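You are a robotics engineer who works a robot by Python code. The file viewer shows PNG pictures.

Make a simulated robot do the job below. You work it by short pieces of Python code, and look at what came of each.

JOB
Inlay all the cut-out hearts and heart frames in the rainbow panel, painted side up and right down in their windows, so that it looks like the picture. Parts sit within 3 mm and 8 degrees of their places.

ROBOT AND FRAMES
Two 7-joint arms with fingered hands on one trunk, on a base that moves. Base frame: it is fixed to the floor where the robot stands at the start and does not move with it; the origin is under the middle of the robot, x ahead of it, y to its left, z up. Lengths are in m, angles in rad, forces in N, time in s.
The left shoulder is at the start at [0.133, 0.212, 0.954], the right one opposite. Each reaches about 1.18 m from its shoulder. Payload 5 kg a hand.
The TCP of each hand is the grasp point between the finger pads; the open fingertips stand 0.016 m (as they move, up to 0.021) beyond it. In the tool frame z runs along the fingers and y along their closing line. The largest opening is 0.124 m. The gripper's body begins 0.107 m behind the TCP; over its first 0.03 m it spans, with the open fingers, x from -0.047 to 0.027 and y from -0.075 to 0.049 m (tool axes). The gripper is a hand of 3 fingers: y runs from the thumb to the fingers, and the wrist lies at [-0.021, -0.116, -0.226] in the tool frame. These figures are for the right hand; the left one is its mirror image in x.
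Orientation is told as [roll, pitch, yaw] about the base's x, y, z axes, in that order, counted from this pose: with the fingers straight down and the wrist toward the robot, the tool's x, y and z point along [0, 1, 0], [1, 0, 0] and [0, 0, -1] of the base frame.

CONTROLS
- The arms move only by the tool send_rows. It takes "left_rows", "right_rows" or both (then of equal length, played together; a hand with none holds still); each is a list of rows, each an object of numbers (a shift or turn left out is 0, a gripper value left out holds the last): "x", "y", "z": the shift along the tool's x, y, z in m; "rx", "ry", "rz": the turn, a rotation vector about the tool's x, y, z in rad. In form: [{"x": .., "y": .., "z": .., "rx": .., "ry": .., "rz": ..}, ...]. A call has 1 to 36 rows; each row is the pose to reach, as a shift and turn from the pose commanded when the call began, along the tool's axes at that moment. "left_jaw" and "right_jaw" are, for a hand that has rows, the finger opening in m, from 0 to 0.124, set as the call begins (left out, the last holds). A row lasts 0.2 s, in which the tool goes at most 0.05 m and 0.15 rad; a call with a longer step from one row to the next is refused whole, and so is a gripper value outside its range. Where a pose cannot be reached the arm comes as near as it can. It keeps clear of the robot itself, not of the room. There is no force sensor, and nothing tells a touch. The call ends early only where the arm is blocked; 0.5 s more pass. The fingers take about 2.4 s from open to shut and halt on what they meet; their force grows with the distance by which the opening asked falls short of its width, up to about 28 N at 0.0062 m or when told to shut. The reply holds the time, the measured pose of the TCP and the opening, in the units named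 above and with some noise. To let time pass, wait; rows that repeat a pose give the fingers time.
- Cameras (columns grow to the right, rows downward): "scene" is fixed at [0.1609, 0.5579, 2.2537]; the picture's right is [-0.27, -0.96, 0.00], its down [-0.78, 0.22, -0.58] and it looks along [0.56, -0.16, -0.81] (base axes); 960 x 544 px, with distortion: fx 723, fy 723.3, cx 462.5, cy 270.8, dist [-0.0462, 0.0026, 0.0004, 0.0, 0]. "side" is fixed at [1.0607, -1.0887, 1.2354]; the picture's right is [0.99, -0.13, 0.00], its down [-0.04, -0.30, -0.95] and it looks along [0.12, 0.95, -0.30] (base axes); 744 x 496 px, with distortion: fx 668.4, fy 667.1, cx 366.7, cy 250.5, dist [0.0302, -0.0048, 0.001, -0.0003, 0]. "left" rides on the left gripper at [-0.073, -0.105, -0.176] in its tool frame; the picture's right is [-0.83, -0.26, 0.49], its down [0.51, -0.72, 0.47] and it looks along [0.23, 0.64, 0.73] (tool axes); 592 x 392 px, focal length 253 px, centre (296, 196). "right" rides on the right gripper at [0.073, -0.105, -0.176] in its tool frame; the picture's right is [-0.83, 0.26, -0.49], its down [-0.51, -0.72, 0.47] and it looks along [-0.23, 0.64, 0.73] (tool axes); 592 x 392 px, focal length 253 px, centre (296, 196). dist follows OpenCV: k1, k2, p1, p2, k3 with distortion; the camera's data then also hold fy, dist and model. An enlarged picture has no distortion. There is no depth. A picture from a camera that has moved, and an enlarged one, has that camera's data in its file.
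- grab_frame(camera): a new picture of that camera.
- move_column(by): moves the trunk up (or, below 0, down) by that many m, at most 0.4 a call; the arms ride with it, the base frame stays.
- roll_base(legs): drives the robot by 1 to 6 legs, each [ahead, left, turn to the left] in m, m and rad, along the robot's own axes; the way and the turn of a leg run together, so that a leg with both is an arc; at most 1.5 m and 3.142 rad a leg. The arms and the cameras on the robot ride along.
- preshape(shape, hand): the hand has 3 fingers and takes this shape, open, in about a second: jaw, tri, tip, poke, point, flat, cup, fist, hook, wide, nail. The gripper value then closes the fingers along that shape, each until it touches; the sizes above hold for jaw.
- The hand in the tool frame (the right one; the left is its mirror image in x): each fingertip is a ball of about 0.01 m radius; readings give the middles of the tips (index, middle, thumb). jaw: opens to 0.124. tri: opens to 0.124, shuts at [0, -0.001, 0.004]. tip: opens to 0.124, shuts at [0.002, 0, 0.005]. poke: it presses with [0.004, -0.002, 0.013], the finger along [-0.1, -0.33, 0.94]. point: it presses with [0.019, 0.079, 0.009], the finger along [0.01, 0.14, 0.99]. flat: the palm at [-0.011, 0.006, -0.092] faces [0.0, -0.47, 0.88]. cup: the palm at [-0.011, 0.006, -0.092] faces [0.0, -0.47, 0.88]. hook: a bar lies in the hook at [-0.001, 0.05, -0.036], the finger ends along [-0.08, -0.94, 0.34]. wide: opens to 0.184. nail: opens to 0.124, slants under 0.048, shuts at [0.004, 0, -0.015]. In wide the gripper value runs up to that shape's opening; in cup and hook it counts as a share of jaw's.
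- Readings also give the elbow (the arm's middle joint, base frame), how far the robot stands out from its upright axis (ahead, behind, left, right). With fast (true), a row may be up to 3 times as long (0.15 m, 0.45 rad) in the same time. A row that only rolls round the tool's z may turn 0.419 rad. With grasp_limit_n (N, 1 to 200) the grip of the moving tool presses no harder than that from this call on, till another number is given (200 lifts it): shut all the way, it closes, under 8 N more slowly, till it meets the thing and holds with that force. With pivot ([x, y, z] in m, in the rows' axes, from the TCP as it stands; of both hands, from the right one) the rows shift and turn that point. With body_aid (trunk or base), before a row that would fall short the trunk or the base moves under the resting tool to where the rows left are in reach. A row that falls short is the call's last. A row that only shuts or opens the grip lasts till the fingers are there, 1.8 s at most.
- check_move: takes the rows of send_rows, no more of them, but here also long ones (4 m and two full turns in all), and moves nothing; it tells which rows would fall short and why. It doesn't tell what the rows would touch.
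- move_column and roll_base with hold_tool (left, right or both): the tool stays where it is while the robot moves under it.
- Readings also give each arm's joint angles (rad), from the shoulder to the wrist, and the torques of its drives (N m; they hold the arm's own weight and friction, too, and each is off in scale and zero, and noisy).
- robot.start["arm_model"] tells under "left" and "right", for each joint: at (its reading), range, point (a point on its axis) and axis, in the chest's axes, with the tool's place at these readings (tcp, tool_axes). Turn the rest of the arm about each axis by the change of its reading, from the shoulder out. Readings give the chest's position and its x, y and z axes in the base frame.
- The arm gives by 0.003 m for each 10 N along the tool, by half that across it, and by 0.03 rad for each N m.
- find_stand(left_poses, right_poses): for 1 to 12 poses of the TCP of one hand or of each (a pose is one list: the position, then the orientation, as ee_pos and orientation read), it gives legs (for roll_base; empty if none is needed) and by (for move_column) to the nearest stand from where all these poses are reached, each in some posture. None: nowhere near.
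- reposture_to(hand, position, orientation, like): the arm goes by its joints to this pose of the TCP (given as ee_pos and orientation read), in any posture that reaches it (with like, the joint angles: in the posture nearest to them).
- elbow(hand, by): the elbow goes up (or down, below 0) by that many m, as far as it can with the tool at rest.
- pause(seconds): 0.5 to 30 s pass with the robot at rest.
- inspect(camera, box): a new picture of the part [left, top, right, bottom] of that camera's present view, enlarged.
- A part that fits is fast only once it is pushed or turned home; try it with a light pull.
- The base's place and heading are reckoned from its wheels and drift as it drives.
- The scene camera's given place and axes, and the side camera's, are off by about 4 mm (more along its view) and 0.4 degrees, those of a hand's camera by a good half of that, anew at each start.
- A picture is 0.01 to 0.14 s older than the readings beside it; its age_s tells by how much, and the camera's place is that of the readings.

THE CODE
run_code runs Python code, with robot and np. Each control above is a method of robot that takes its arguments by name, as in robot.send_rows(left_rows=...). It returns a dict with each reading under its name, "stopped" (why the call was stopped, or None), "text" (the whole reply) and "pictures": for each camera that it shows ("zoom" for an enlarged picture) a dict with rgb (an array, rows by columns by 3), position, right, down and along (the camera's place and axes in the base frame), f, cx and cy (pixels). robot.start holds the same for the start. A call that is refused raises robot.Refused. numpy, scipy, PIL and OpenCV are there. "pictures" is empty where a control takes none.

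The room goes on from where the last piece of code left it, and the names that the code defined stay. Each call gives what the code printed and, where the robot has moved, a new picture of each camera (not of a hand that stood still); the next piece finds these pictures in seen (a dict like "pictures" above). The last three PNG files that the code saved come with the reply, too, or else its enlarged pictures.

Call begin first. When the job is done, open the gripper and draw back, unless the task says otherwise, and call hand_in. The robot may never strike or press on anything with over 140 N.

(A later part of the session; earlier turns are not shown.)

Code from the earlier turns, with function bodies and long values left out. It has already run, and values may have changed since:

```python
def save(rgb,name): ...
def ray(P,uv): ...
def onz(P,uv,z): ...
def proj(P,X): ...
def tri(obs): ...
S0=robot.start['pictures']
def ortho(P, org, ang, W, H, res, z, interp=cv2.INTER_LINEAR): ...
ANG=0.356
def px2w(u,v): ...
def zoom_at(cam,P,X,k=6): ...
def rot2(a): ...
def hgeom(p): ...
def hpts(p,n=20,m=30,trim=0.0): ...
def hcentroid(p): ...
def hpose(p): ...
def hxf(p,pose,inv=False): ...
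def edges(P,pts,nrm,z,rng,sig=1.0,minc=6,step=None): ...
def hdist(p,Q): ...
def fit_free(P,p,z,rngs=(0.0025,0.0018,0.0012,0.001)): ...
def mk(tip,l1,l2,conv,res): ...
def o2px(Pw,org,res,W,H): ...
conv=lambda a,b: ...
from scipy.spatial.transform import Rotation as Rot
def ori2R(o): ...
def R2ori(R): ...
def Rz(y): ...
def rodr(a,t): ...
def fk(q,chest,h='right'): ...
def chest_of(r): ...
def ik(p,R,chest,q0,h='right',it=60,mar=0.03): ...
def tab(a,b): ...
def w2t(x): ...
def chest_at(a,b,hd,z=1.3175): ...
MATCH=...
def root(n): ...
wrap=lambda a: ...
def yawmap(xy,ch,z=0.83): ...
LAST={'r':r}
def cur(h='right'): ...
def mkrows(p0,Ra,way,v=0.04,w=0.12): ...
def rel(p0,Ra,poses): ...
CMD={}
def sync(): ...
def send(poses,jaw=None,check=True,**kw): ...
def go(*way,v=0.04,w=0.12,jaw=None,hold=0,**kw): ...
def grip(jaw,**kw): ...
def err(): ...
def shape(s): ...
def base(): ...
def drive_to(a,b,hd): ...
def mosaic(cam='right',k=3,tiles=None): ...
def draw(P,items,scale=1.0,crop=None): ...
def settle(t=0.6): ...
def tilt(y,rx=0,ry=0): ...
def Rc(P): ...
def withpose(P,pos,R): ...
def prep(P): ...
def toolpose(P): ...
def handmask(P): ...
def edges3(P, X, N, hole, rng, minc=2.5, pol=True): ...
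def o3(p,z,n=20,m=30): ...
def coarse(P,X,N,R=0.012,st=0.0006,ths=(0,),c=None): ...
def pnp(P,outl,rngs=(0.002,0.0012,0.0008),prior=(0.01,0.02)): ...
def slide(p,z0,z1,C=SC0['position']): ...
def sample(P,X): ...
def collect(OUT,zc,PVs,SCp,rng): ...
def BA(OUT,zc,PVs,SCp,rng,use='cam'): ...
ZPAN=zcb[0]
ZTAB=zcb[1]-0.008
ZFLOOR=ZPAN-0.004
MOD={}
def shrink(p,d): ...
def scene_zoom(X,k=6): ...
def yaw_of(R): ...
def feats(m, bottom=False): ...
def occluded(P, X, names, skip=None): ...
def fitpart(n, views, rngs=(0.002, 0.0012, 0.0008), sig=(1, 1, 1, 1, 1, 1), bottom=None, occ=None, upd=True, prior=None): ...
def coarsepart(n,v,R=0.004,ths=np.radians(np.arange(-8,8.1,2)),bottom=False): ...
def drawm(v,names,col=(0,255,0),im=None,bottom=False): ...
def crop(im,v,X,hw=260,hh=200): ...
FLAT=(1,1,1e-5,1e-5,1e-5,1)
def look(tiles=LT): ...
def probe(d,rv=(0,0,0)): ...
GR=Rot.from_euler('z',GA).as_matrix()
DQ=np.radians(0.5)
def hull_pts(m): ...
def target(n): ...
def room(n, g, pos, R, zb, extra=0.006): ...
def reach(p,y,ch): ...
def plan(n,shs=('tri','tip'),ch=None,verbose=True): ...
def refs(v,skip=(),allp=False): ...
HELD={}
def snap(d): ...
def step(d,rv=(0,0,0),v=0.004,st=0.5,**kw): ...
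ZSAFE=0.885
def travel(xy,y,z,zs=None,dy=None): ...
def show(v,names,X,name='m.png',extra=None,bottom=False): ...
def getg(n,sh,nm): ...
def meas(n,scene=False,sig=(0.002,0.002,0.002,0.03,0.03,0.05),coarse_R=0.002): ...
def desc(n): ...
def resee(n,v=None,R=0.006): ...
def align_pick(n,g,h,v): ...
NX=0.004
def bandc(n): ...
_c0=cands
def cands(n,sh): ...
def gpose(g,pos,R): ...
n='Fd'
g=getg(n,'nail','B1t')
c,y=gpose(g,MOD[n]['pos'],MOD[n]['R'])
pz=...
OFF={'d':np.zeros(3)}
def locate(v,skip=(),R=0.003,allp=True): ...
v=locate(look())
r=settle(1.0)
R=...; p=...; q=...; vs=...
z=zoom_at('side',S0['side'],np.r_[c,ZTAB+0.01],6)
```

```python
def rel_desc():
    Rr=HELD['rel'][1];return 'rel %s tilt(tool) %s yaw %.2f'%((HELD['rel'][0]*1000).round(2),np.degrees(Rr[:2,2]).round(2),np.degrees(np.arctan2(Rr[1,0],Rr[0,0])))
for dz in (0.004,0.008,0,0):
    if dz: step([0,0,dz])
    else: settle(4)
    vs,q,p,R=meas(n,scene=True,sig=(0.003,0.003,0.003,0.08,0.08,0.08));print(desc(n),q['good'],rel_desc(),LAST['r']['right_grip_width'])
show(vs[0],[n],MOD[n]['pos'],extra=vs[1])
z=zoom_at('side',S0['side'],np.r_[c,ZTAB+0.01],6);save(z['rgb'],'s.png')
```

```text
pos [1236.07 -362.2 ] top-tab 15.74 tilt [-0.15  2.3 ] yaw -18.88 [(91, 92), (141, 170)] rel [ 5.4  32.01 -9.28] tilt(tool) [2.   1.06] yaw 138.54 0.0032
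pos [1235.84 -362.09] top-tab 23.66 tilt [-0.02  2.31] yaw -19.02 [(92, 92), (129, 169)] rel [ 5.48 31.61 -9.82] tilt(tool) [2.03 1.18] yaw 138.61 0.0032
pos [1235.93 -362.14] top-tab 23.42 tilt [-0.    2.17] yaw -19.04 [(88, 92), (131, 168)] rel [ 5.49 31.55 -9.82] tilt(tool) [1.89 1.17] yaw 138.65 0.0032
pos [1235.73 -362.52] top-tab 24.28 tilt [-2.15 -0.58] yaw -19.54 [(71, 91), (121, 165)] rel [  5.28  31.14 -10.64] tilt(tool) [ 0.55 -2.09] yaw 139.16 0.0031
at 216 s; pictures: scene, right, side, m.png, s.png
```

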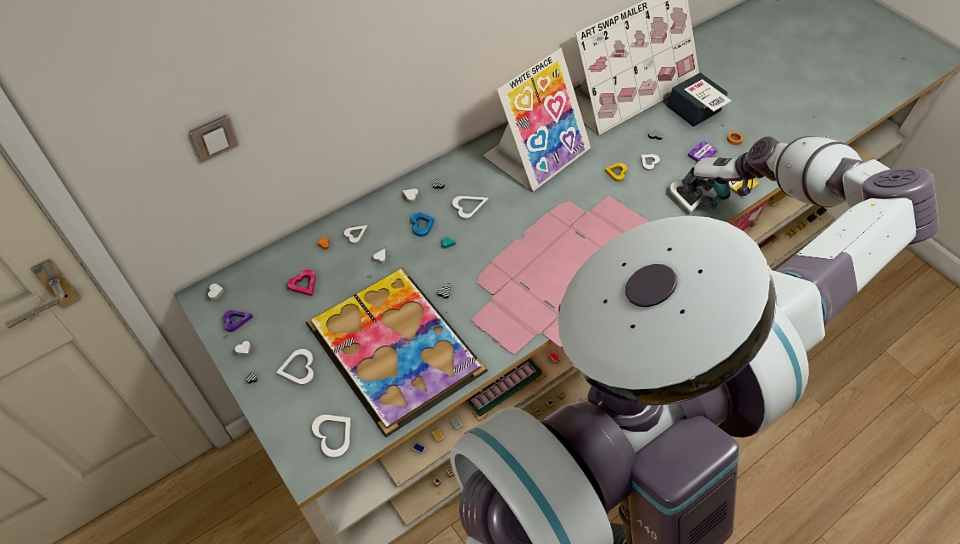

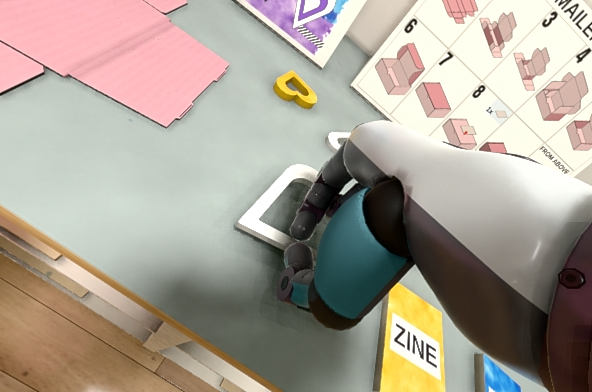

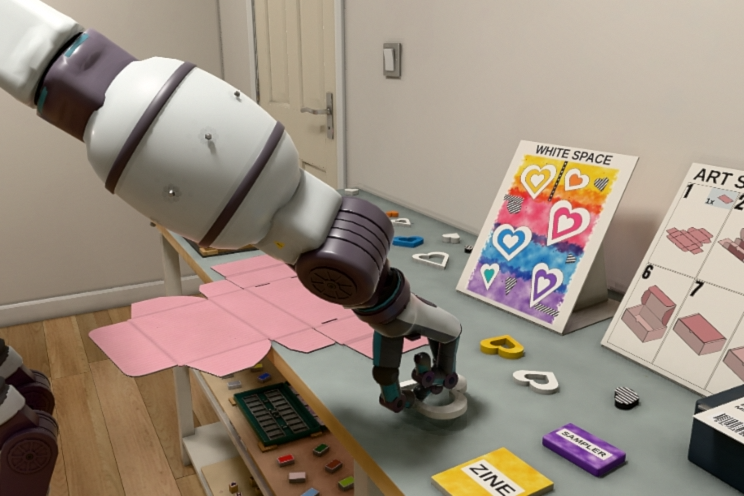

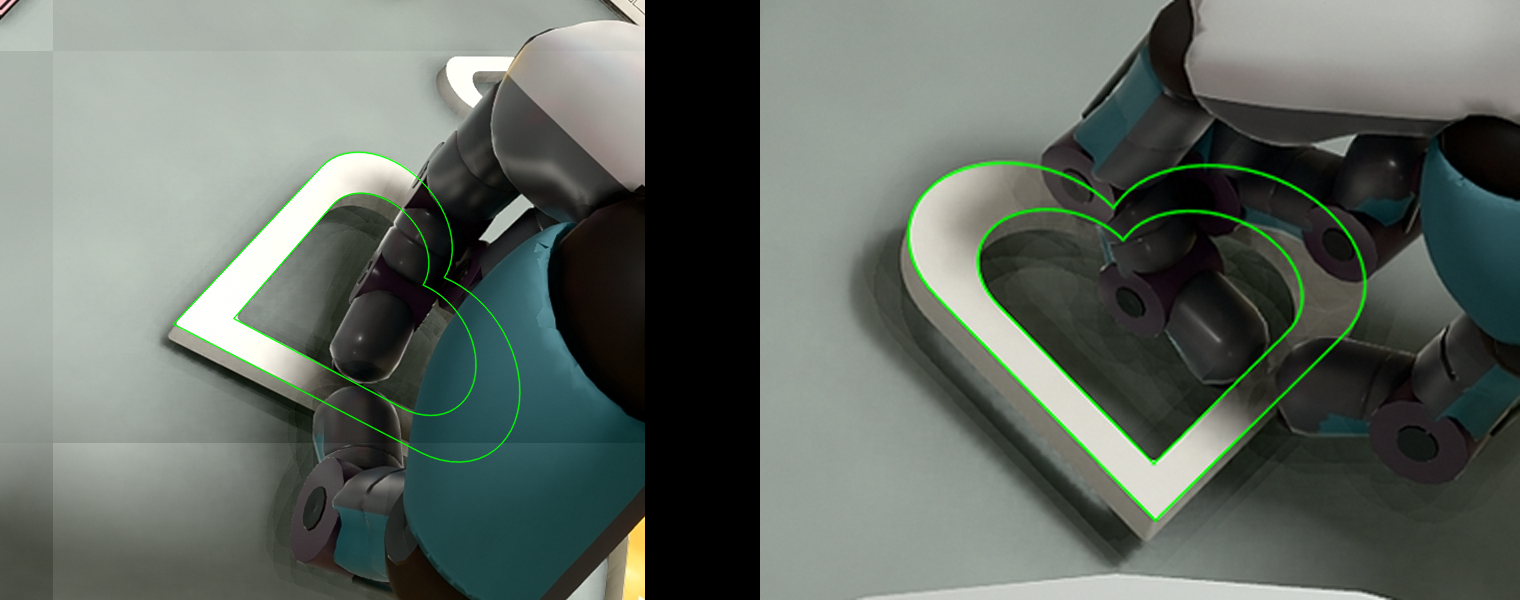

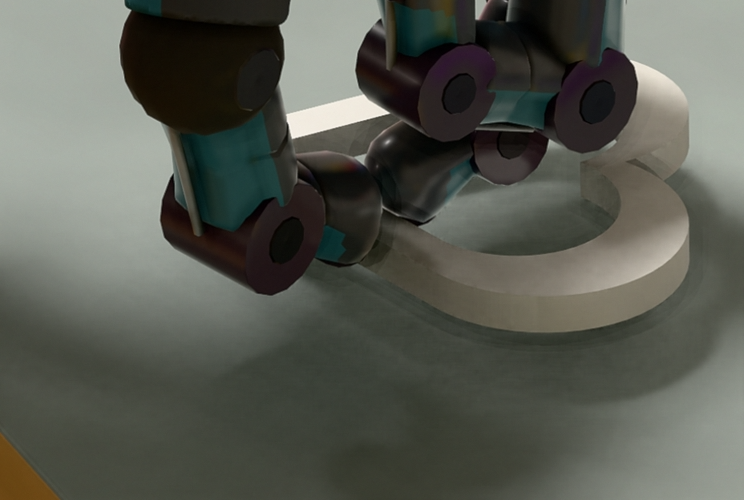

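```python
SG=(0.003,0.003,0.003,0.08,0.08,0.08)
for F in (5,10):
    grip(0.0,grasp_limit_n=F)
    for i in range(4):
        r=settle(0.7);vs,q,p,R=meas(n,scene=True,sig=SG);print(F,r['time_s'],q['good'],rel_desc(),LAST['r']['right_grip_width'],LAST['r']['right_fingertips'][0],LAST['r']['right_fingertips'][2])
show(vs[0],[n],MOD[n]['pos'],extra=vs[1])
z=zoom_at('side',S0['side'],np.r_[c,ZTAB+0.01],6);save(z['rgb'],'s.png')
```

```text
5 217.4 [(83, 91), (136, 167)] rel [  5.34  31.01 -11.62] tilt(tool) [ 2.18 -1.74] yaw 139.18 0.0031 [0.0064, 0.0111, -0.0143] [0.0023, -0.0136, -0.0155]
5 218.1 [(83, 91), (130, 164)] rel [  5.34  31.   -11.65] tilt(tool) [ 2.21 -1.74] yaw 139.16 0.0031 [0.0064, 0.0111, -0.0143] [0.0023, -0.0136, -0.0155]
5 218.8 [(85, 91), (127, 165)] rel [  5.35  31.01 -11.61] tilt(tool) [ 2.22 -1.75] yaw 139.15 0.0031 [0.0064, 0.0111, -0.0143] [0.0023, -0.0136, -0.0155]
5 219.5 [(86, 91), (129, 170)] rel [  5.33  31.03 -11.6 ] tilt(tool) [ 2.16 -1.76] yaw 139.16 0.0031 [0.0064, 0.0111, -0.0143] [0.0023, -0.0136, -0.0155]
10 220.9 [(89, 92), (130, 162)] rel [  5.13  30.82 -11.07] tilt(tool) [ 2.99 -1.64] yaw 139.01 0.0017 [0.0058, 0.0097, -0.0145] [0.0023, -0.0136, -0.0155]
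10 221.6 [(87, 92), (131, 161)] rel [  5.13  30.78 -11.12] tilt(tool) [ 2.87 -1.64] yaw 139.03 0.0017 [0.0058, 0.0097, -0.0145] [0.0023, -0.0136, -0.0155]
10 222.3 [(86, 92), (129, 166)] rel [  5.15  30.73 -11.18] tilt(tool) [ 2.97 -1.6 ] yaw 139.02 0.0017 [0.0058, 0.0097, -0.0145] [0.0023, -0.0136, -0.0155]
10 223.0 [(84, 92), (129, 164)] rel [  5.13  30.76 -11.13] tilt(tool) [ 2.85 -1.64] yaw 139.04 0.0017 [0.0058, 0.0097, -0.0145] [0.0023, -0.0136, -0.0155]
at 223 s; pictures: scene, side, m.png, s.png
```

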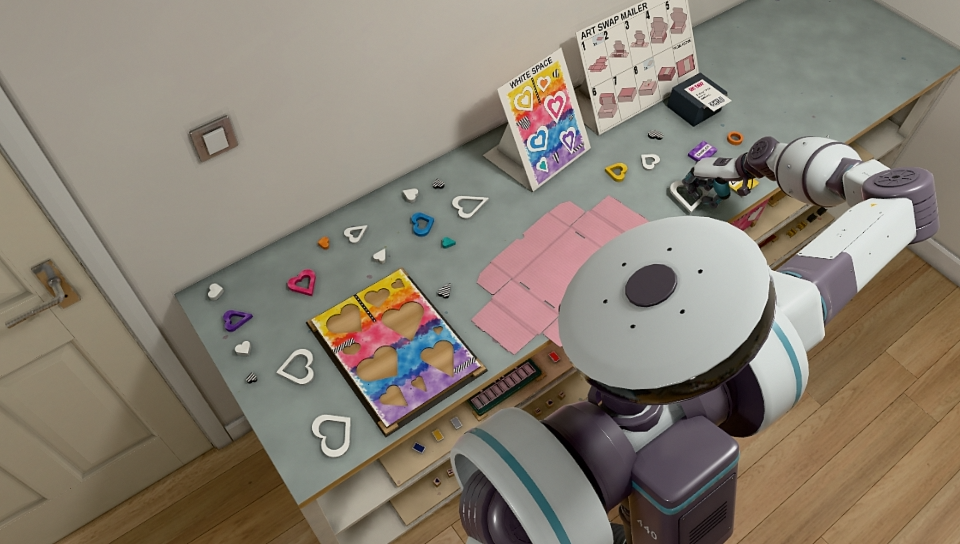

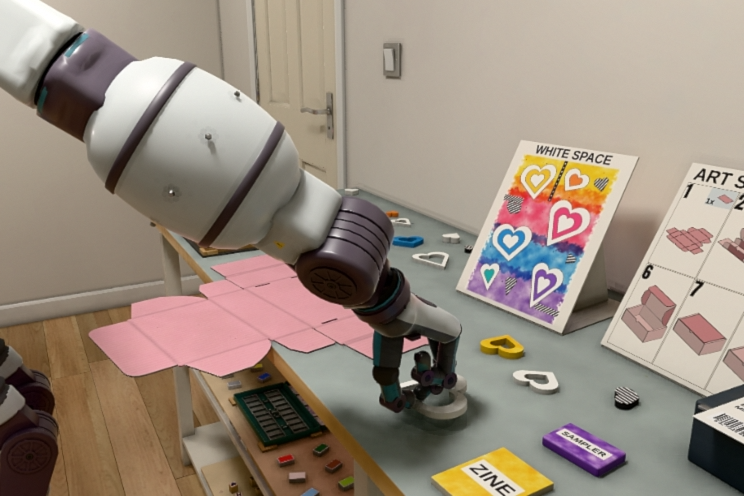

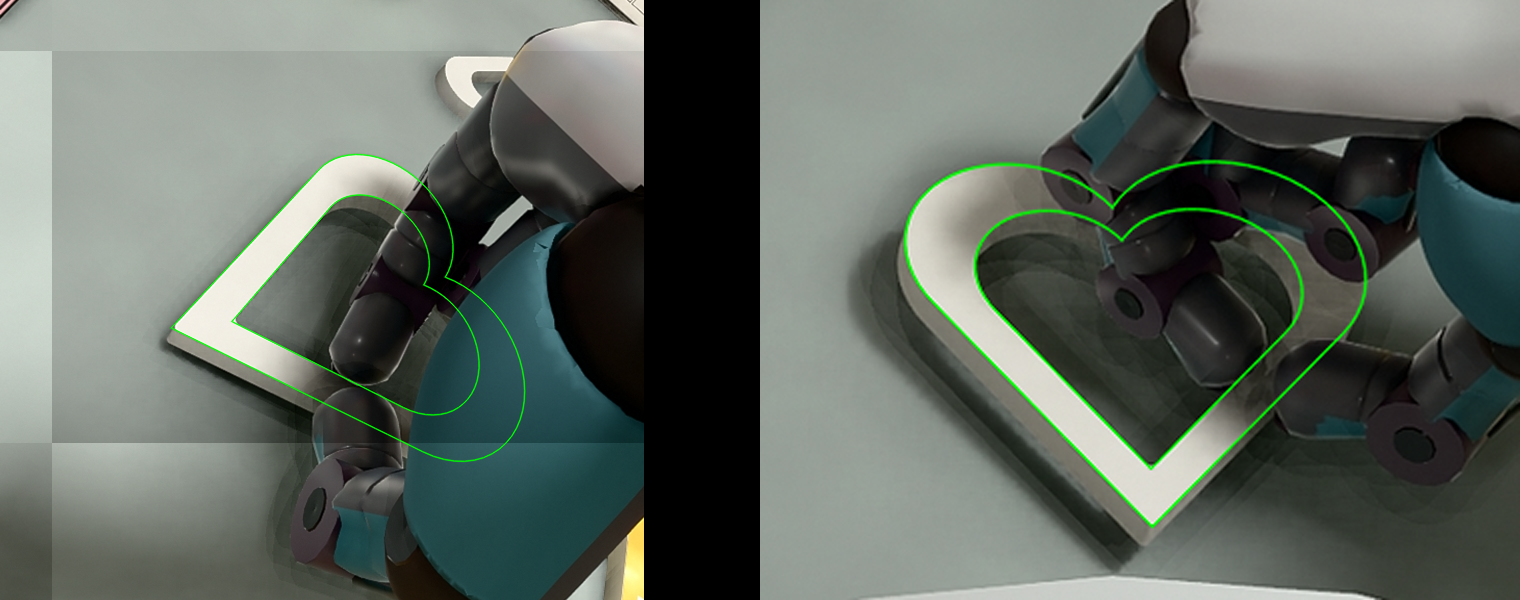

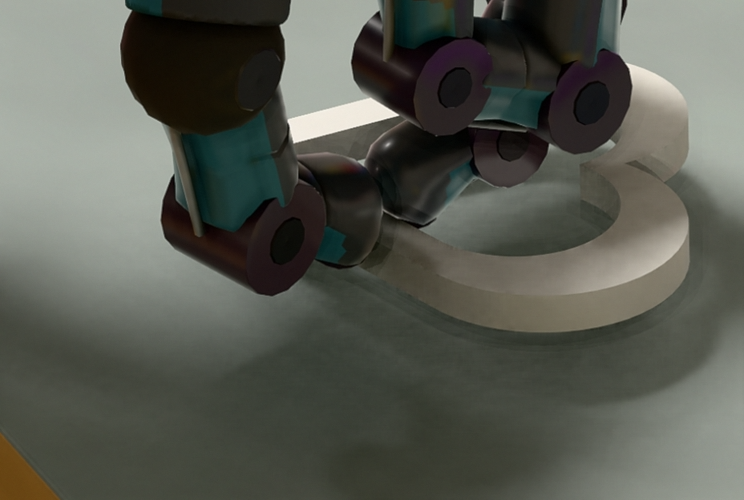

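```python
def holeof(n):
    par=MOD[MATCH[n]];return par,(par['outer'] if par['win'] else par['hole'])
def overlap(n,pos=None,R=None):
    m=MOD[n];pos=m['pos'] if pos is None else pos;R=m['R'] if R is None else R
    par,hole=holeof(n);P=hpts(m['outer'],8,14,0.2)[0];X=np.c_[P,np.full(len(P),-m['th'])]@R.T+pos
    L=(X-par['pos'])@par['R'];return hdist(hole,L[:,:2]),L[:,2]
def status(n):
    m=MOD[n];tp,tR=target(n);d,h=overlap(n);b=m['pos']-m['R'][:,2]*m['th']
    return 'dxy(grid) %s dyaw %.2f tilt %s | overlap %.2f | bottom over rim %.2f..%.2f | over floor %.2f'%(((GR.T@(b-tp))[:2]*1000).round(2),np.degrees(wrap(yaw_of(m['R'])-yaw_of(tR))),np.degrees((GR.T@m['R'][:,2])[:2]).round(1),d.max()*1000,h.min()*1000,h.max()*1000,(b[2]-ZFLOOR)*1000)
def want_tool(n,h,level=True):
    # tool pose that puts the part's bottom h above the rim
    m=MOD[n];tp,tR=target(n);par,_=holeof(n);pp=np.r_[tp[:2],par['pos'][2]+h+m['th']]
    R=tR@HELD['rel'][1].T
    if not level:
        R=Rz(R2ori(R)[2]);Rp=R@HELD['rel'][1];pp=pp+(Rp[:,2]-[0,0,1])*m['th']
    return pp-R@HELD['rel'][0],R
def beststep(n,p,R,h,tilt=True,maxtilt=0.12):
    m=MOD[n];pw,Rw=want_tool(n,h);rv0=GR.T@Rot.from_matrix(Rw@R.T).as_rotvec()/DQ;tp,tR=target(n);par,_=holeof(n)
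    if not tilt: rv0[:2]=0
    best=None;goal=np.r_[tp[:2],par['pos'][2]+h];b=m['pos']-m['R'][:,2]*m['th']
    for kz in {np.floor(rv0[2]),np.ceil(rv0[2])}:
        k=np.r_[np.round(rv0[:2]),kz];dR=Rot.from_rotvec(GR@k*DQ).as_matrix();b1=p+dR@(b-p);d0=GR.T@(goal-b1)*1000
        for dx in {np.floor(d0[0]),np.ceil(d0[0])}:
            for dy in {np.floor(d0[1]),np.ceil(d0[1])}:
                d=GR@np.array([dx,dy,np.round(d0[2])])/1000
                o=overlap(n,p+dR@(m['pos']-p)+d,dR@m['R'])[0].max()
                if best is None or o<best[0]: best=(o,d,GR@k*DQ)
    return best
def carry(n,h=0.012):
    pw,Rw=want_tool(n,h,False);off=OFF['d'].copy();OFF['d']=np.array([0.,0,0.0005])
    travel(pw[:2],R2ori(Rw)[2],pw[2],zs=ZSAFE-0.02 if LAST['r']['right_shape']=='nail' else ZSAFE)
def mm(n,scene=True,**kw):
    vs,q,p,R=meas(n,scene=scene,sig=SG,**kw);print(status(n),q['good'],vs[0]['fit'],'|',rel_desc());return vs,q,p,R
carry(n);vs,q,p,R=mm(n,coarse_R=0.003)
o,d,rv=beststep(n,p,R,0.005);print(o,d,rv);step(d,rv);vs,q,p,R=mm(n)
show(vs[0],[n,MATCH[n]],MOD[n]['pos'],extra=vs[1])
```

```text
dxy(grid) [-0.32  0.81] dyaw 4.02 tilt [-5.5 -1.1] | overlap 1.81 | bottom over rim 6.42..16.01 | over floor 15.50 [(96, 97), (126, 150)] (0.1, 1405, 1435, 1475) | rel [  7.22  30.97 -10.02] tilt(tool) [ 4.89 -2.65] yaw 135.04
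-3.865816559946953e-05 [-0.0019  0.0005 -0.005 ] [ 0.0073  0.0973 -0.0698]
dxy(grid) [-0.77  0.19] dyaw 0.04 tilt [-0.5  0.3] | overlap 0.31 | bottom over rim 4.95..5.99 | over floor 9.40 [(97, 97), (132, 155)] (0.11, 1314, 1328, 1348) | rel [ 7.26 31.17 -9.74] tilt(tool) [ 5.27 -2.75] yaw 134.94
at 232 s; pictures: scene, right, side, m.png
```

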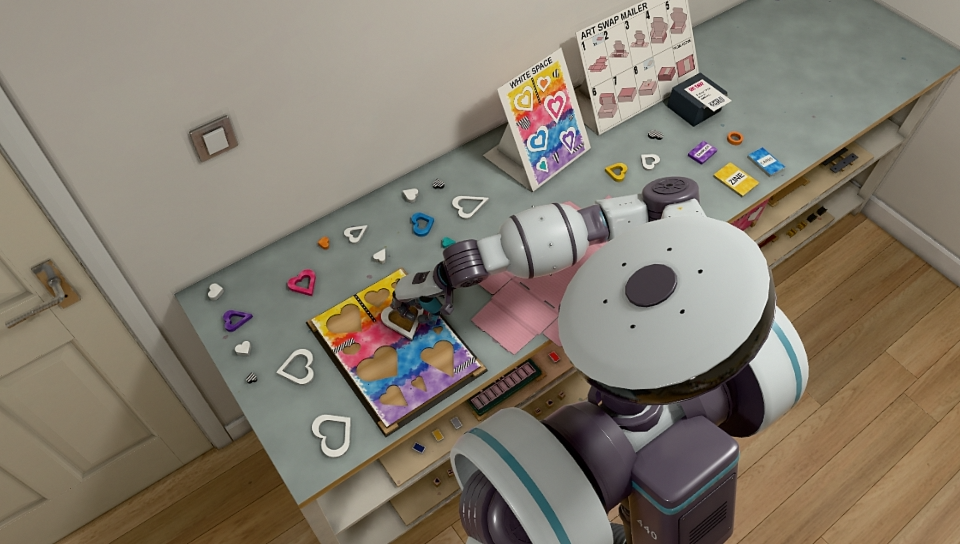

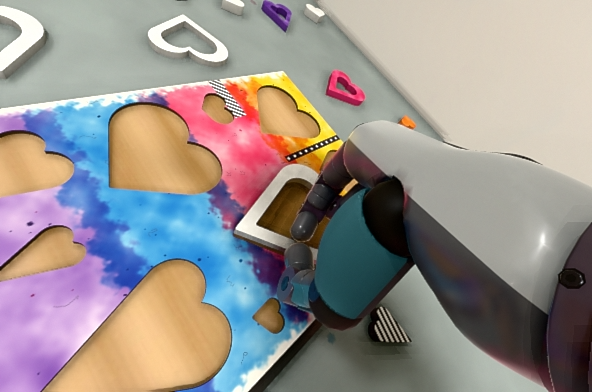

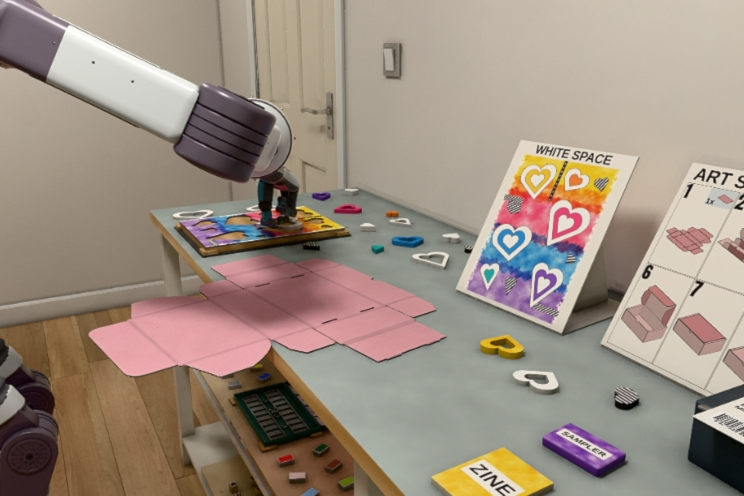

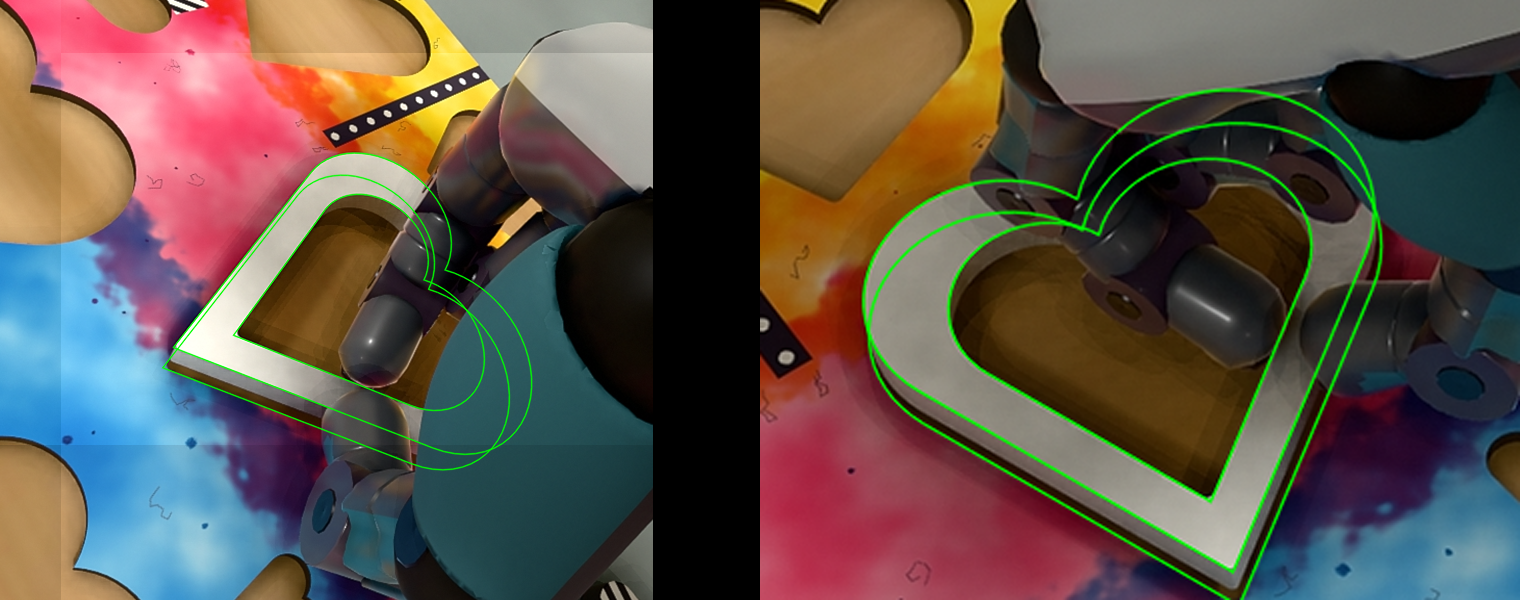

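```python
o,d,rv=beststep(n,p,R,0.0015);print(round(o*1000,2),GR.T@d*1000,GR.T@rv/DQ);step(d,rv);vs,q,p,R=mm(n,coarse_R=0)
o,d,rv=beststep(n,p,R,0.0015,tilt=False);print(round(o*1000,2),GR.T@d*1000,GR.T@rv/DQ)
if np.linalg.norm(d[:2])>1e-4 or np.linalg.norm(rv)>1e-4:
    d[2]=0;step(d,rv);vs,q,p,R=mm(n,coarse_R=0)
if overlap(n)[0].max()<0.0001:
    step([0,0,-0.002],v=0.001);vs,q,p,R=mm(n,coarse_R=0)
    step([0,0,-0.001],v=0.001);vs,q,p,R=mm(n,coarse_R=0)
show(vs[0],[n,MATCH[n]],MOD[n]['pos'],extra=vs[1])
```

```text
-0.15 [ 1. -0. -4.] [1. 1. 0.]
dxy(grid) [0.42 0.03] dyaw 0.10 tilt [-0.1 -0. ] | overlap -0.02 | bottom over rim 2.13..2.30 | over floor 6.22 [(97, 97), (130, 153)] (0.1, 1317, 1335, 1368) | rel [  7.32  30.93 -10.13] tilt(tool) [ 5.37 -2.61] yaw 134.88
-0.02 [ 0.  0. -1.] [0. 0. 0.]
dxy(grid) [0.41 0.2 ] dyaw 0.12 tilt [-0.3 -0.1] | overlap 0.03 | bottom over rim -0.62..-0.08 | over floor 3.67 [(97, 97), (137, 157)] (0.1, 1278, 1298, 1326) | rel [ 7.3  31.13 -9.84] tilt(tool) [ 5.54 -2.74] yaw 134.86
dxy(grid) [0.4 0.2] dyaw 0.14 tilt [-0.3 -0.1] | overlap 0.04 | bottom over rim -1.63..-1.17 | over floor 2.63 [(97, 97), (130, 155)] (0.11, 1250, 1268, 1294) | rel [ 7.31 31.12 -9.86] tilt(tool) [ 5.48 -2.77] yaw 134.84
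at 236 s; pictures: scene, right, side, m.png
```

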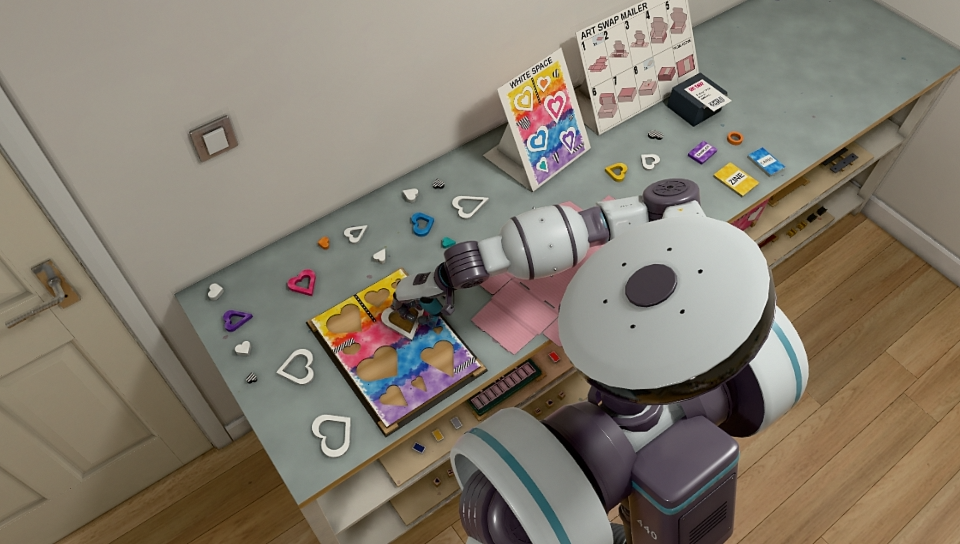

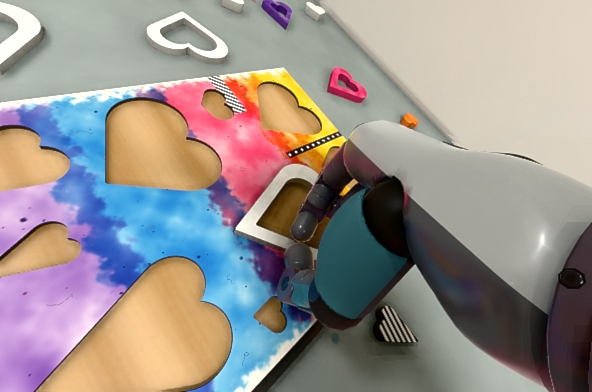

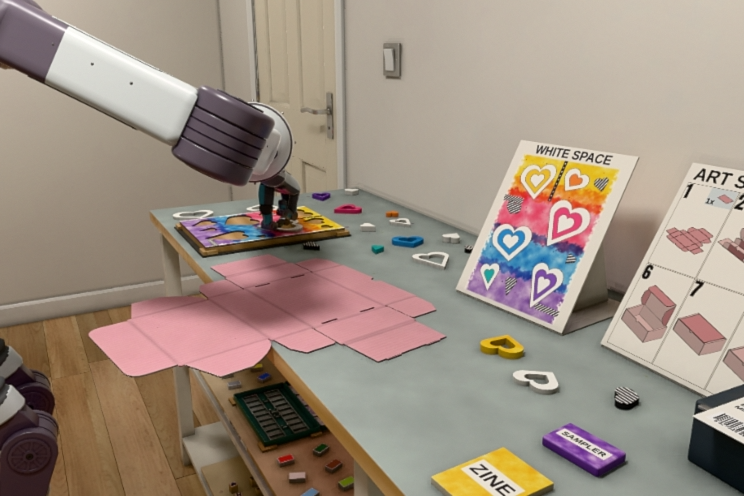

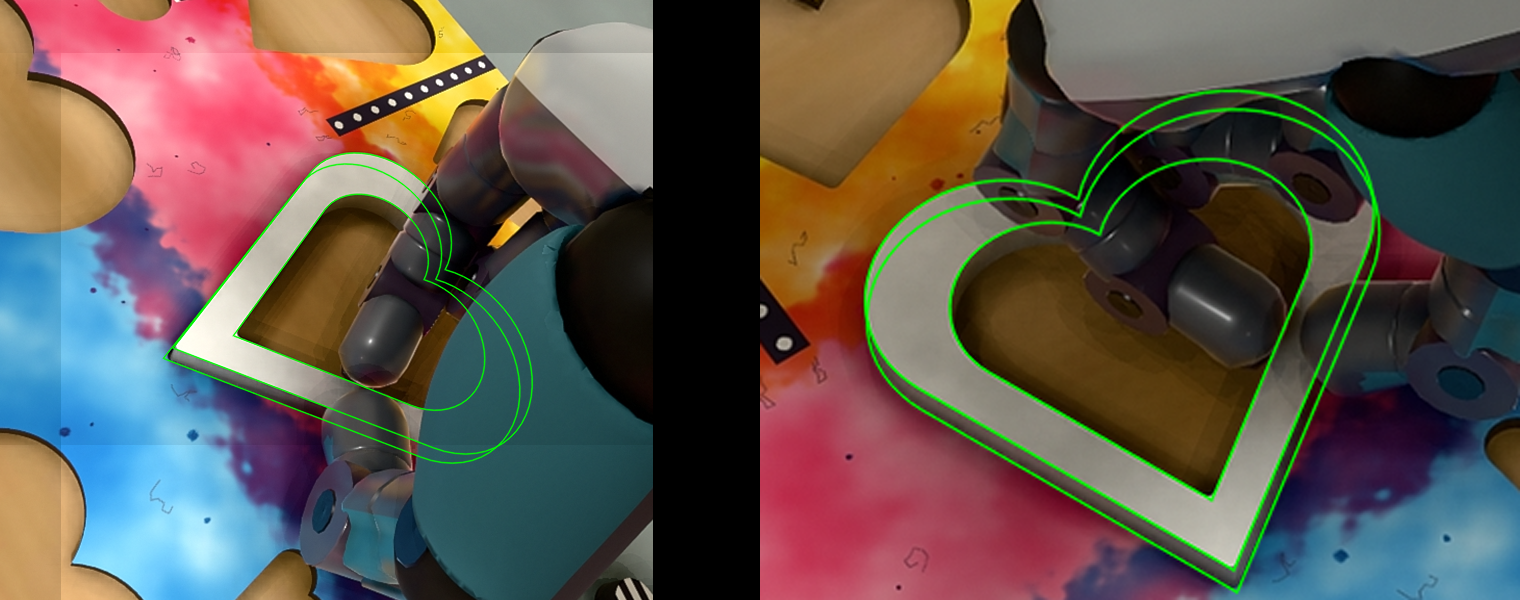

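```python
def verify(n,v=None,quiet=False):
    m=MOD[n];v=locate(look(),skip=[n]) if v is None else v
    s=scene_zoom(m['pos']);best=None
    tp,tR=target(n)
    for (pp,RR) in ((tp,tR),(m['pos'].copy(),m['R'].copy())):
        m['pos'],m['R']=pp.copy(),RR.copy();q=fitpart(n,[v,s],(0.0015,0.001,0.0007),(0.003,0.003,0.004,0.1,0.1,0.08))
        if q is None: continue
        sc=sum(a for a,b in q['good'])
        if best is None or sc>best[0]:best=(sc,q)
    q=best[1];m['pos'],m['R']=q['pos'],q['R'];print(n,status(n),q['good'],q['sd'].round(2),v['fit']);return v,s
def release(n,g,extra=0.008,up=0.03):
    grip(g['width']+extra);settle(0.5);HELD.clear()
    step([0,0,0.010],v=0.003,st=0);step([0,0,up-0.010],v=0.01)
step([0,0,-0.001],v=0.001);vs,q,p,R=mm(n,coarse_R=0)
release(n,g,0.004);v,s=verify(n)
show(v,[n],MOD[n]['pos'],extra=s)
```

```text
dxy(grid) [0.21 0.1 ] dyaw 0.21 tilt [-0.2 -0.3] | overlap -0.15 | bottom over rim -2.41..-1.83 | over floor 1.88 [(97, 97), (132, 157)] (0.1, 1252, 1269, 1303) | rel [  7.38  30.93 -10.12] tilt(tool) [ 5.39 -2.88] yaw 134.76
Fd dxy(grid) [-0.02  0.04] dyaw 0.49 tilt [0.1 0. ] | overlap -0.19 | bottom over rim -3.89..-3.68 | over floor 0.21 [(102, 102), (166, 182)] [0.04 0.02 0.08 1.68 1.51 0.9 ] (0.1, 1433, 1444, 1460)
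at 241 s; pictures: scene, right, side, m.png
```

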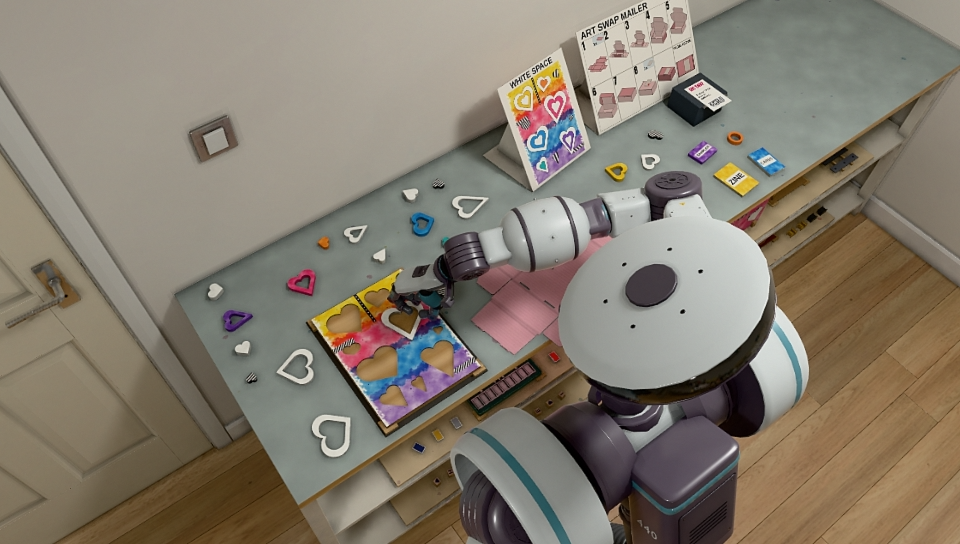

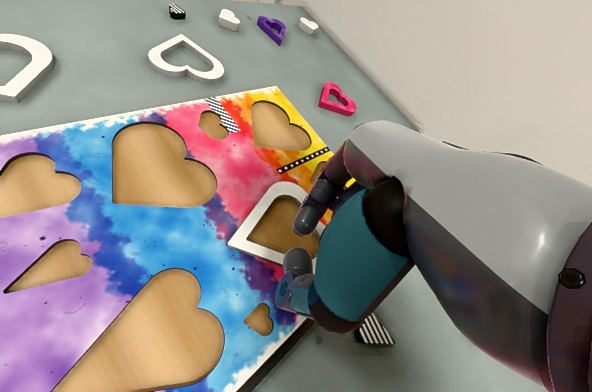

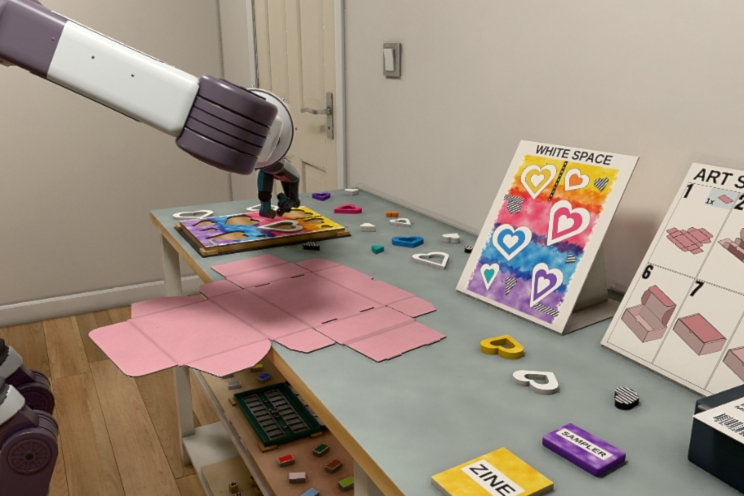

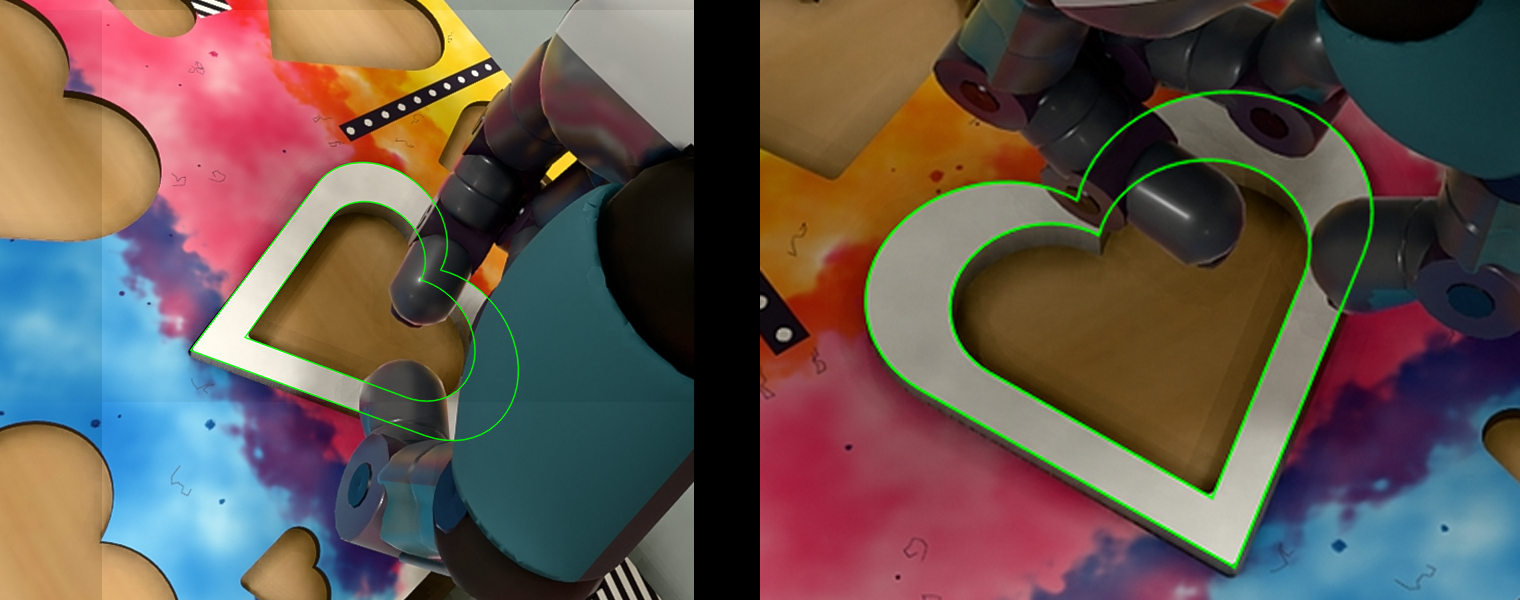

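```python
def seat(n):
    m=MOD[n];m['placed']=True;m['pos'][2]=ZFLOOR+m['th'];m['R']=Rot.from_euler('z',yaw_of(m['R'])).as_matrix()
def refit_flat(n,vs):
    seat(n);q=fitpart(n,vs,(0.001,0.0007),FLAT);return q
print(refit_flat('Fd',[v,s])['good'],status('Fd'))
NZ=-0.0056
def cands(n,sh):
    if sh!='nail': return _c0(n,sh)
    o=[dict(g,sh='nail') for g in _c0(n,'tip') if g['width']<0.047]
    for g in o: g['width']+=0.0011
    return o+(bandc(n) if MOD[n]['hole'] is not None else [])
def room(n,g,pos,R,zb,extra=0.003):
    # zb: height of the nail plane; least side clearance to anything that stands higher than the finger's underside
    c,y=gpose(g,pos,R);d=np.array([np.cos(y),np.sin(y)]);xs=np.array([-d[1],d[0]]);c=c+NX*xs;best=(0.05,None);w=g['width']/2+extra
    prof=[(0.008,0.0,0.007),(0.011,0.003,0.011),(0.02,0.002,0.009),(0.036,0.0045,0.014)]
    for k,m in MOD.items():
        if m['win'] or np.linalg.norm(m['pos'][:2]-c)>0.2: continue
        if k==n: continue
        Q=hpts(m['outer'])[0]@m['R'][:2,:2].T+m['pos'][:2]
        for e,h,rr in prof:
            if m['pos'][2]<zb+h-0.0003: continue
            B=np.array([c+d*(w+e),c-d*(w+e)]);dd=np.linalg.norm(B[:,None]-Q[None],axis=2).min()-rr
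            if dd<best[0]:best=(dd,k)
    return best
def plan(n,ch=None):
    ch=chest_of(LAST['r']) if ch is None else ch;m=MOD[n];tp,tR=target(n);res=[]
    for g in cands(n,'nail'):
        c0,y0=gpose(g,m['pos'],m['R']);c1,y1=gpose(g,tp,tR)
        q0=reach(np.r_[c0,ZTAB],y0,ch);q1=reach(np.r_[c1,ZPAN],y1,ch)
        if q0 is None or q1 is None: continue
        ra=room(n,g,m['pos'],m['R'],ZTAB+m['th']-0.0045);rb=room(n,g,tp,tR,ZFLOOR+m['th']-0.003)
        res.append(g);print(n,g['name'],'w %.0f com %.0f'%(g['width']*1000,g['com']*1000),'yaw %.0f -> %.0f'%(np.degrees(wrap(y0-ANG)),np.degrees(wrap(y1-ANG))),'room %.0f %s / %.0f %s'%(ra[0]*1000,ra[1],rb[0]*1000,rb[1]),'q6',q0[5].round(2),q1[5].round(2),'q4',q0[3].round(2))
    if not res: print(n,'-- none')
def travel(xy,y,z,zs=None,dy=None,vmax=0.035):
    zs=ZSAFE if zs is None else zs;p,R=CMD['p'],CMD['R'];y0=R2ori(R)[2]
    un=lambda a:(a-ANG+np.radians(140))%(2*np.pi)-np.radians(140)+ANG
    a0,a1=un(y0),un(y)
    if dy is not None: a1=a0+dy
    ease=lambda n:(1-np.cos(np.pi*np.arange(1,n+1)/n))/2
    up=[]
    if p[2]<zs-1e-4:
        nn=max(3,int(np.ceil((zs-p[2])/0.007)));up=[(np.r_[p[:2],p[2]+(zs-p[2])*s],R) for s in ease(nn)]
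    ps=np.r_[p[:2],max(zs,p[2])];pe=np.r_[xy,max(zs,z)]
    nn=max(3,int(np.ceil(1.57*max(np.linalg.norm(pe-ps)/vmax,abs(a1-a0)/0.12))));nn=min(nn,36) if 1.57*max(np.linalg.norm(pe-ps)/0.048,abs(a1-a0)/0.14)<36 else nn
    tl=Rot.from_matrix(R@Rz(y0).T).as_rotvec()
    mid=[(ps+(pe-ps)*s,Rot.from_rotvec(tl*(1-s)).as_matrix()@Rz(a0+(a1-a0)*s)) for s in ease(nn)]
    dn=[(np.r_[xy,zs+(z-zs)*s],Rz(a1)) for s in ease(max(3,int(np.ceil((zs-z)/0.008))))] if z<zs else []
    allp=up+mid+dn;sub=allp if len(allp)<=36 else [allp[i] for i in np.unique(np.round(np.linspace(0,len(allp)-1,36)).astype(int))]
    ck=robot.check_move(right_rows=rel(CMD['p'],CMD['R'],sub))
    if 'every row is in reach' not in ck['text']: raise RuntimeError(ck['text'])
    for part in (up,mid,dn):
        if part: r=send(part,check=False)
    r=settle(0.6);return r
def pick(n,g,F=6,grab=0.0046,dy=None,zs=None):
    m=MOD[n];HELD.clear();c,y=gpose(g,m['pos'],m['R']);zt=m['pos'][2]
    grip(min(g['width']+(0.008 if g['name'][0]=='B' else 0.005),0.049))
    travel(c-OFF['d'][:2]*0,y,zt+0.014,zs=zs or ZSAFE-0.02,dy=dy)
    v=locate(look());p,R=toolpose(v)
    q=fitpart(n,[v],(0.0015,0.001,0.0007),(0.001,0.001,1e-5,1e-5,1e-5,0.02));c,y=gpose(g,m['pos'],m['R'])
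    print('seen',v['fit'],q and (q['good'],(q['x']*1000).round(2)),(OFF['d']*1000).round(1))
    step(np.r_[c,zt+NZ+0.004]-p,Rot.from_matrix(Rz(y)@R.T).as_rotvec());v=locate(look());p,R=toolpose(v)
    step(np.r_[c,p[2]]-p,st=0) if np.linalg.norm(c-p[:2])>0.0008 else None
    d,_=step([0,0,zt-grab+NZ-p[2]],v=0.003);print('grab depth %.1f'%((zt-(p[2]+d[2]-NZ))*1000))
    r=grip(0.0,grasp_limit_n=F);r=settle(1.0);print('grip',r['right_grip_width'],'of',round(g['width'],4))
    HELD['n']=n;vs,q,p,R=meas(n,sig=SG);print(desc(n),q['good'],rel_desc())
    step([0,0,0.005],v=0.0025);vs,q,p,R=meas(n,sig=SG);print(desc(n),q['good'],rel_desc())
    step([0,0,0.010],v=0.004);vs,q,p,R=meas(n,sig=SG);print(desc(n),q['good'],rel_desc(),LAST['r']['right_grip_width'])
    show(vs[0],[n],m['pos']);return vs
for k in MATCH:
    if not MOD[k]['placed']: plan(k)
```

```text
[(101, 102), (162, 179)] dxy(grid) [0.07 0.1 ] dyaw 0.46 tilt [ 0. -0.] | overlap -0.14 | bottom over rim -4.00..-4.00 | over floor 0.00
Fa B2f w 8 com 0 yaw 22 -> 149 room 43 wh2 / 50 None q6 -1.11 -1.54 q4 1.28
Fb B1f w 11 com 0 yaw -44 -> -123 room 50 None / 49 Fd q6 -1.89 -1.9 q4 1.47
Fb B1t w 11 com 0 yaw 136 -> 57 room 50 None / 49 Fd q6 -1.17 -0.89 q4 1.27
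Fb B2f w 9 com 0 yaw -123 -> 158 room 50 None / 50 None q6 -1.87 -1.44 q4 1.09
Fb B2t w 9 com 0 yaw 57 -> -22 room 50 None / 50 None q6 -1.06 -1.92 q4 1.82
Fc B1f w 8 com 0 yaw -40 -> -125 room 50 None / 50 None q6 -1.26 -1.9 q4 1.26
Forange B1t w 8 com 0 yaw -126 -> 20 room 8 yellow / -1 Fd q6 -1.5 -1.07 q4 0.59
Forange B2f w 10 com 0 yaw -30 -> 116 room 25 st4 / 26 Fd q6 -0.54 -1.24 q4 0.97
Fteal S2t w 48 com -2 yaw 34 -> -41 room 23 orange / 50 None q6 -0.7 -1.87 q4 0.75
Fteal B1f w 8 com 0 yaw -25 -> -100 room 50 None / 50 None q6 -1.14 -1.89 q4 0.76
Fteal B2t w 7 com 0 yaw 34 -> -41 room 28 wh3 / 50 None q6 -0.7 -1.89 q4 0.86
st1 LL- w 23 com -3 yaw 63 -> -118 room 26 Fa / 18 Fd q6 -0.75 -1.88 q4 0.9
st1 S1f w 20 com 2 yaw 20 -> -161 room 19 wh2 / 17 Fd q6 -1.09 -1.8 q4 1.02
st2 LL+ w 29 com 8 yaw -150 -> 101 room 42 Fd / 50 None q6 -1.87 -0.86 q4 1.24
st2 S1f w 27 com -4 yaw 2 -> -108 room 50 None / 50 None q6 -1.22 -1.89 q4 1.92
st2 S1t w 27 com 4 yaw -178 -> 72 room 50 None / 50 None q6 -1.77 -0.83 q4 1.18
st2 S2t w 28 com -5 yaw 49 -> -61 room 27 Fd / 50 None q6 -0.7 -1.9 q4 1.78
st3 S1f w 28 com 1 yaw 25 -> -101 room 35 Fc / 50 None q6 -0.7 -1.92 q4 0.72
st3 S2f w 27 com -3 yaw -78 -> 156 room 1 wh4 / 28 Fd q6 -1.36 -1.68 q4 0.3
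st4 -- none
yellow B1t w 9 com 0 yaw -94 -> 64 room 50 None / 40 Fd q6 -1.48 -0.78 q4 1.18
yellow B2f w 8 com 0 yaw -9 -> 149 room 50 None / 50 None q6 -0.51 -1.55 q4 1.12
blue B1f w 11 com 0 yaw -64 -> -122 room 43 wh4 / 50 None q6 -1.62 -1.9 q4 1.07
blue B2t w 9 com 0 yaw 36 -> -22 room 13 teal / 50 None q6 -0.69 -1.91 q4 1.23
purple -- none
pink B1t w 9 com 0 yaw 52 -> 37 room 50 None / -6 Fd q6 -0.73 -0.96 q4 0.82
orange LL+ w 33 com 2 yaw -23 -> 75 room 34 pink / 39 Fd q6 -1.08 -0.82 q4 0.54
orange S2f w 30 com -4 yaw 18 -> 117 room 45 Fteal / 25 Fd q6 -0.72 -1.26 q4 0.64
teal LL+ w 28 com 5 yaw 137 -> 105 room 29 blue / 50 None q6 -1.64 -0.89 q4 0.63
teal S1f w 27 com -2 yaw -68 -> -99 room 50 None / 50 None q6 -1.82 -1.89 q4 1.42
teal S1t w 27 com 2 yaw 112 -> 81 room 50 None / 50 None q6 -1.38 -0.83 q4 0.87
teal S2f w 26 com 1 yaw 171 -> 139 room 4 blue / 50 None q6 -1.85 -1.19 q4 0.47
teal S2t w 26 com -1 yaw -9 -> -41 room 5 blue / 50 None q6 -1.12 -1.87 q4 1.61
wh1 -- none
wh2 S1t w 32 com -2 yaw 53 -> 64 room 46 purple / 50 None q6 -0.71 -0.78 q4 0.58
wh3 LL- w 31 com -6 yaw 25 -> -100 room 50 None / 50 None q6 -0.81 -1.84 q4 1.32
wh3 S1f w 30 com -2 yaw -0 -> -125 room 50 None / 50 None q6 -1.09 -1.9 q4 1.37
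wh3 S2t w 29 com -2 yaw 58 -> -67 room 50 None / 50 None q6 -0.76 -1.91 q4 1.12
wh4 LL+ w 41 com 5 yaw -58 -> 77 room 34 blue / 50 None q6 -1.34 -0.79 q4 0.65
wh4 S2f w 37 com -1 yaw -23 -> 112 room 27 blue / 50 None q6 -1.02 -1.1 q4 0.89
at 241 s; pictures: none, as the robot has not moved
```

```python
def precheck(n,g,dy=None):
    m=MOD[n];tp,tR=target(n);c0,y0=gpose(g,m['pos'],m['R']);c1,y1=gpose(g,tp,tR)
    un=lambda a:(a-ANG+np.radians(140))%(2*np.pi)-np.radians(140)+ANG
    keys=[(CMD['p'],un(R2ori(CMD['R'])[2])),(np.r_[c0,0.865],un(y0)),(np.r_[c0,ZTAB],un(y0)),(np.r_[c0,0.865],un(y0)),(np.r_[c1,0.865],un(y1) if dy is None else un(y0)+dy),(np.r_[c1,ZPAN-0.005],un(y1) if dy is None else un(y0)+dy)]
    poses=[]
    for (pa,ya),(pb,yb),k in zip(keys[:-1],keys[1:],(10,1,1,14,1)):
        poses+=[(pa+(pb-pa)*s,Rz(ya+(yb-ya)*s)) for s in np.arange(1,k+1)/k]
    t=robot.check_move(right_rows=rel(CMD['p'],CMD['R'],poses))['text'];ok='every row is in reach' in t
    print(n,g['name'],'OK' if ok else t.split('\n')[0][:330]);return ok
n='Fa';g=getg(n,'nail','B2f')
if precheck(n,g): pick(n,g)
```

```text
Fa B2f OK
seen (0.11, 392, 398, 407) ([(128, 129)], array([ 0.  , -0.01, -0.  , -0.  ,  0.  , -0.3 ])) [-0.3 -2.5  0.9]
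grab depth 4.2
grip 0.0017 of 0.0085
pos [1006.67  707.34] top-tab 7.23 tilt [-0.34 -0.14] yaw -89.02 [(111, 111)] rel [  3.07 -29.76  -9.63] tilt(tool) [ 0.31 -0.09] yaw -138.43
pos [1007.01  707.13] top-tab 10.70 tilt [-3.35  1.02] yaw -88.44 [(113, 113)] rel [  2.83 -29.85  -8.78] tilt(tool) [ 3.15 -1.49] yaw -139.01
pos [1006.42  706.61] top-tab 21.71 tilt [-3.63  1.16] yaw -88.25 [(111, 113)] rel [  2.73 -29.83  -8.61] tilt(tool) [ 3.5  -1.74] yaw -139.18 0.0016
at 256 s; pictures: scene, right, side, m.png
```

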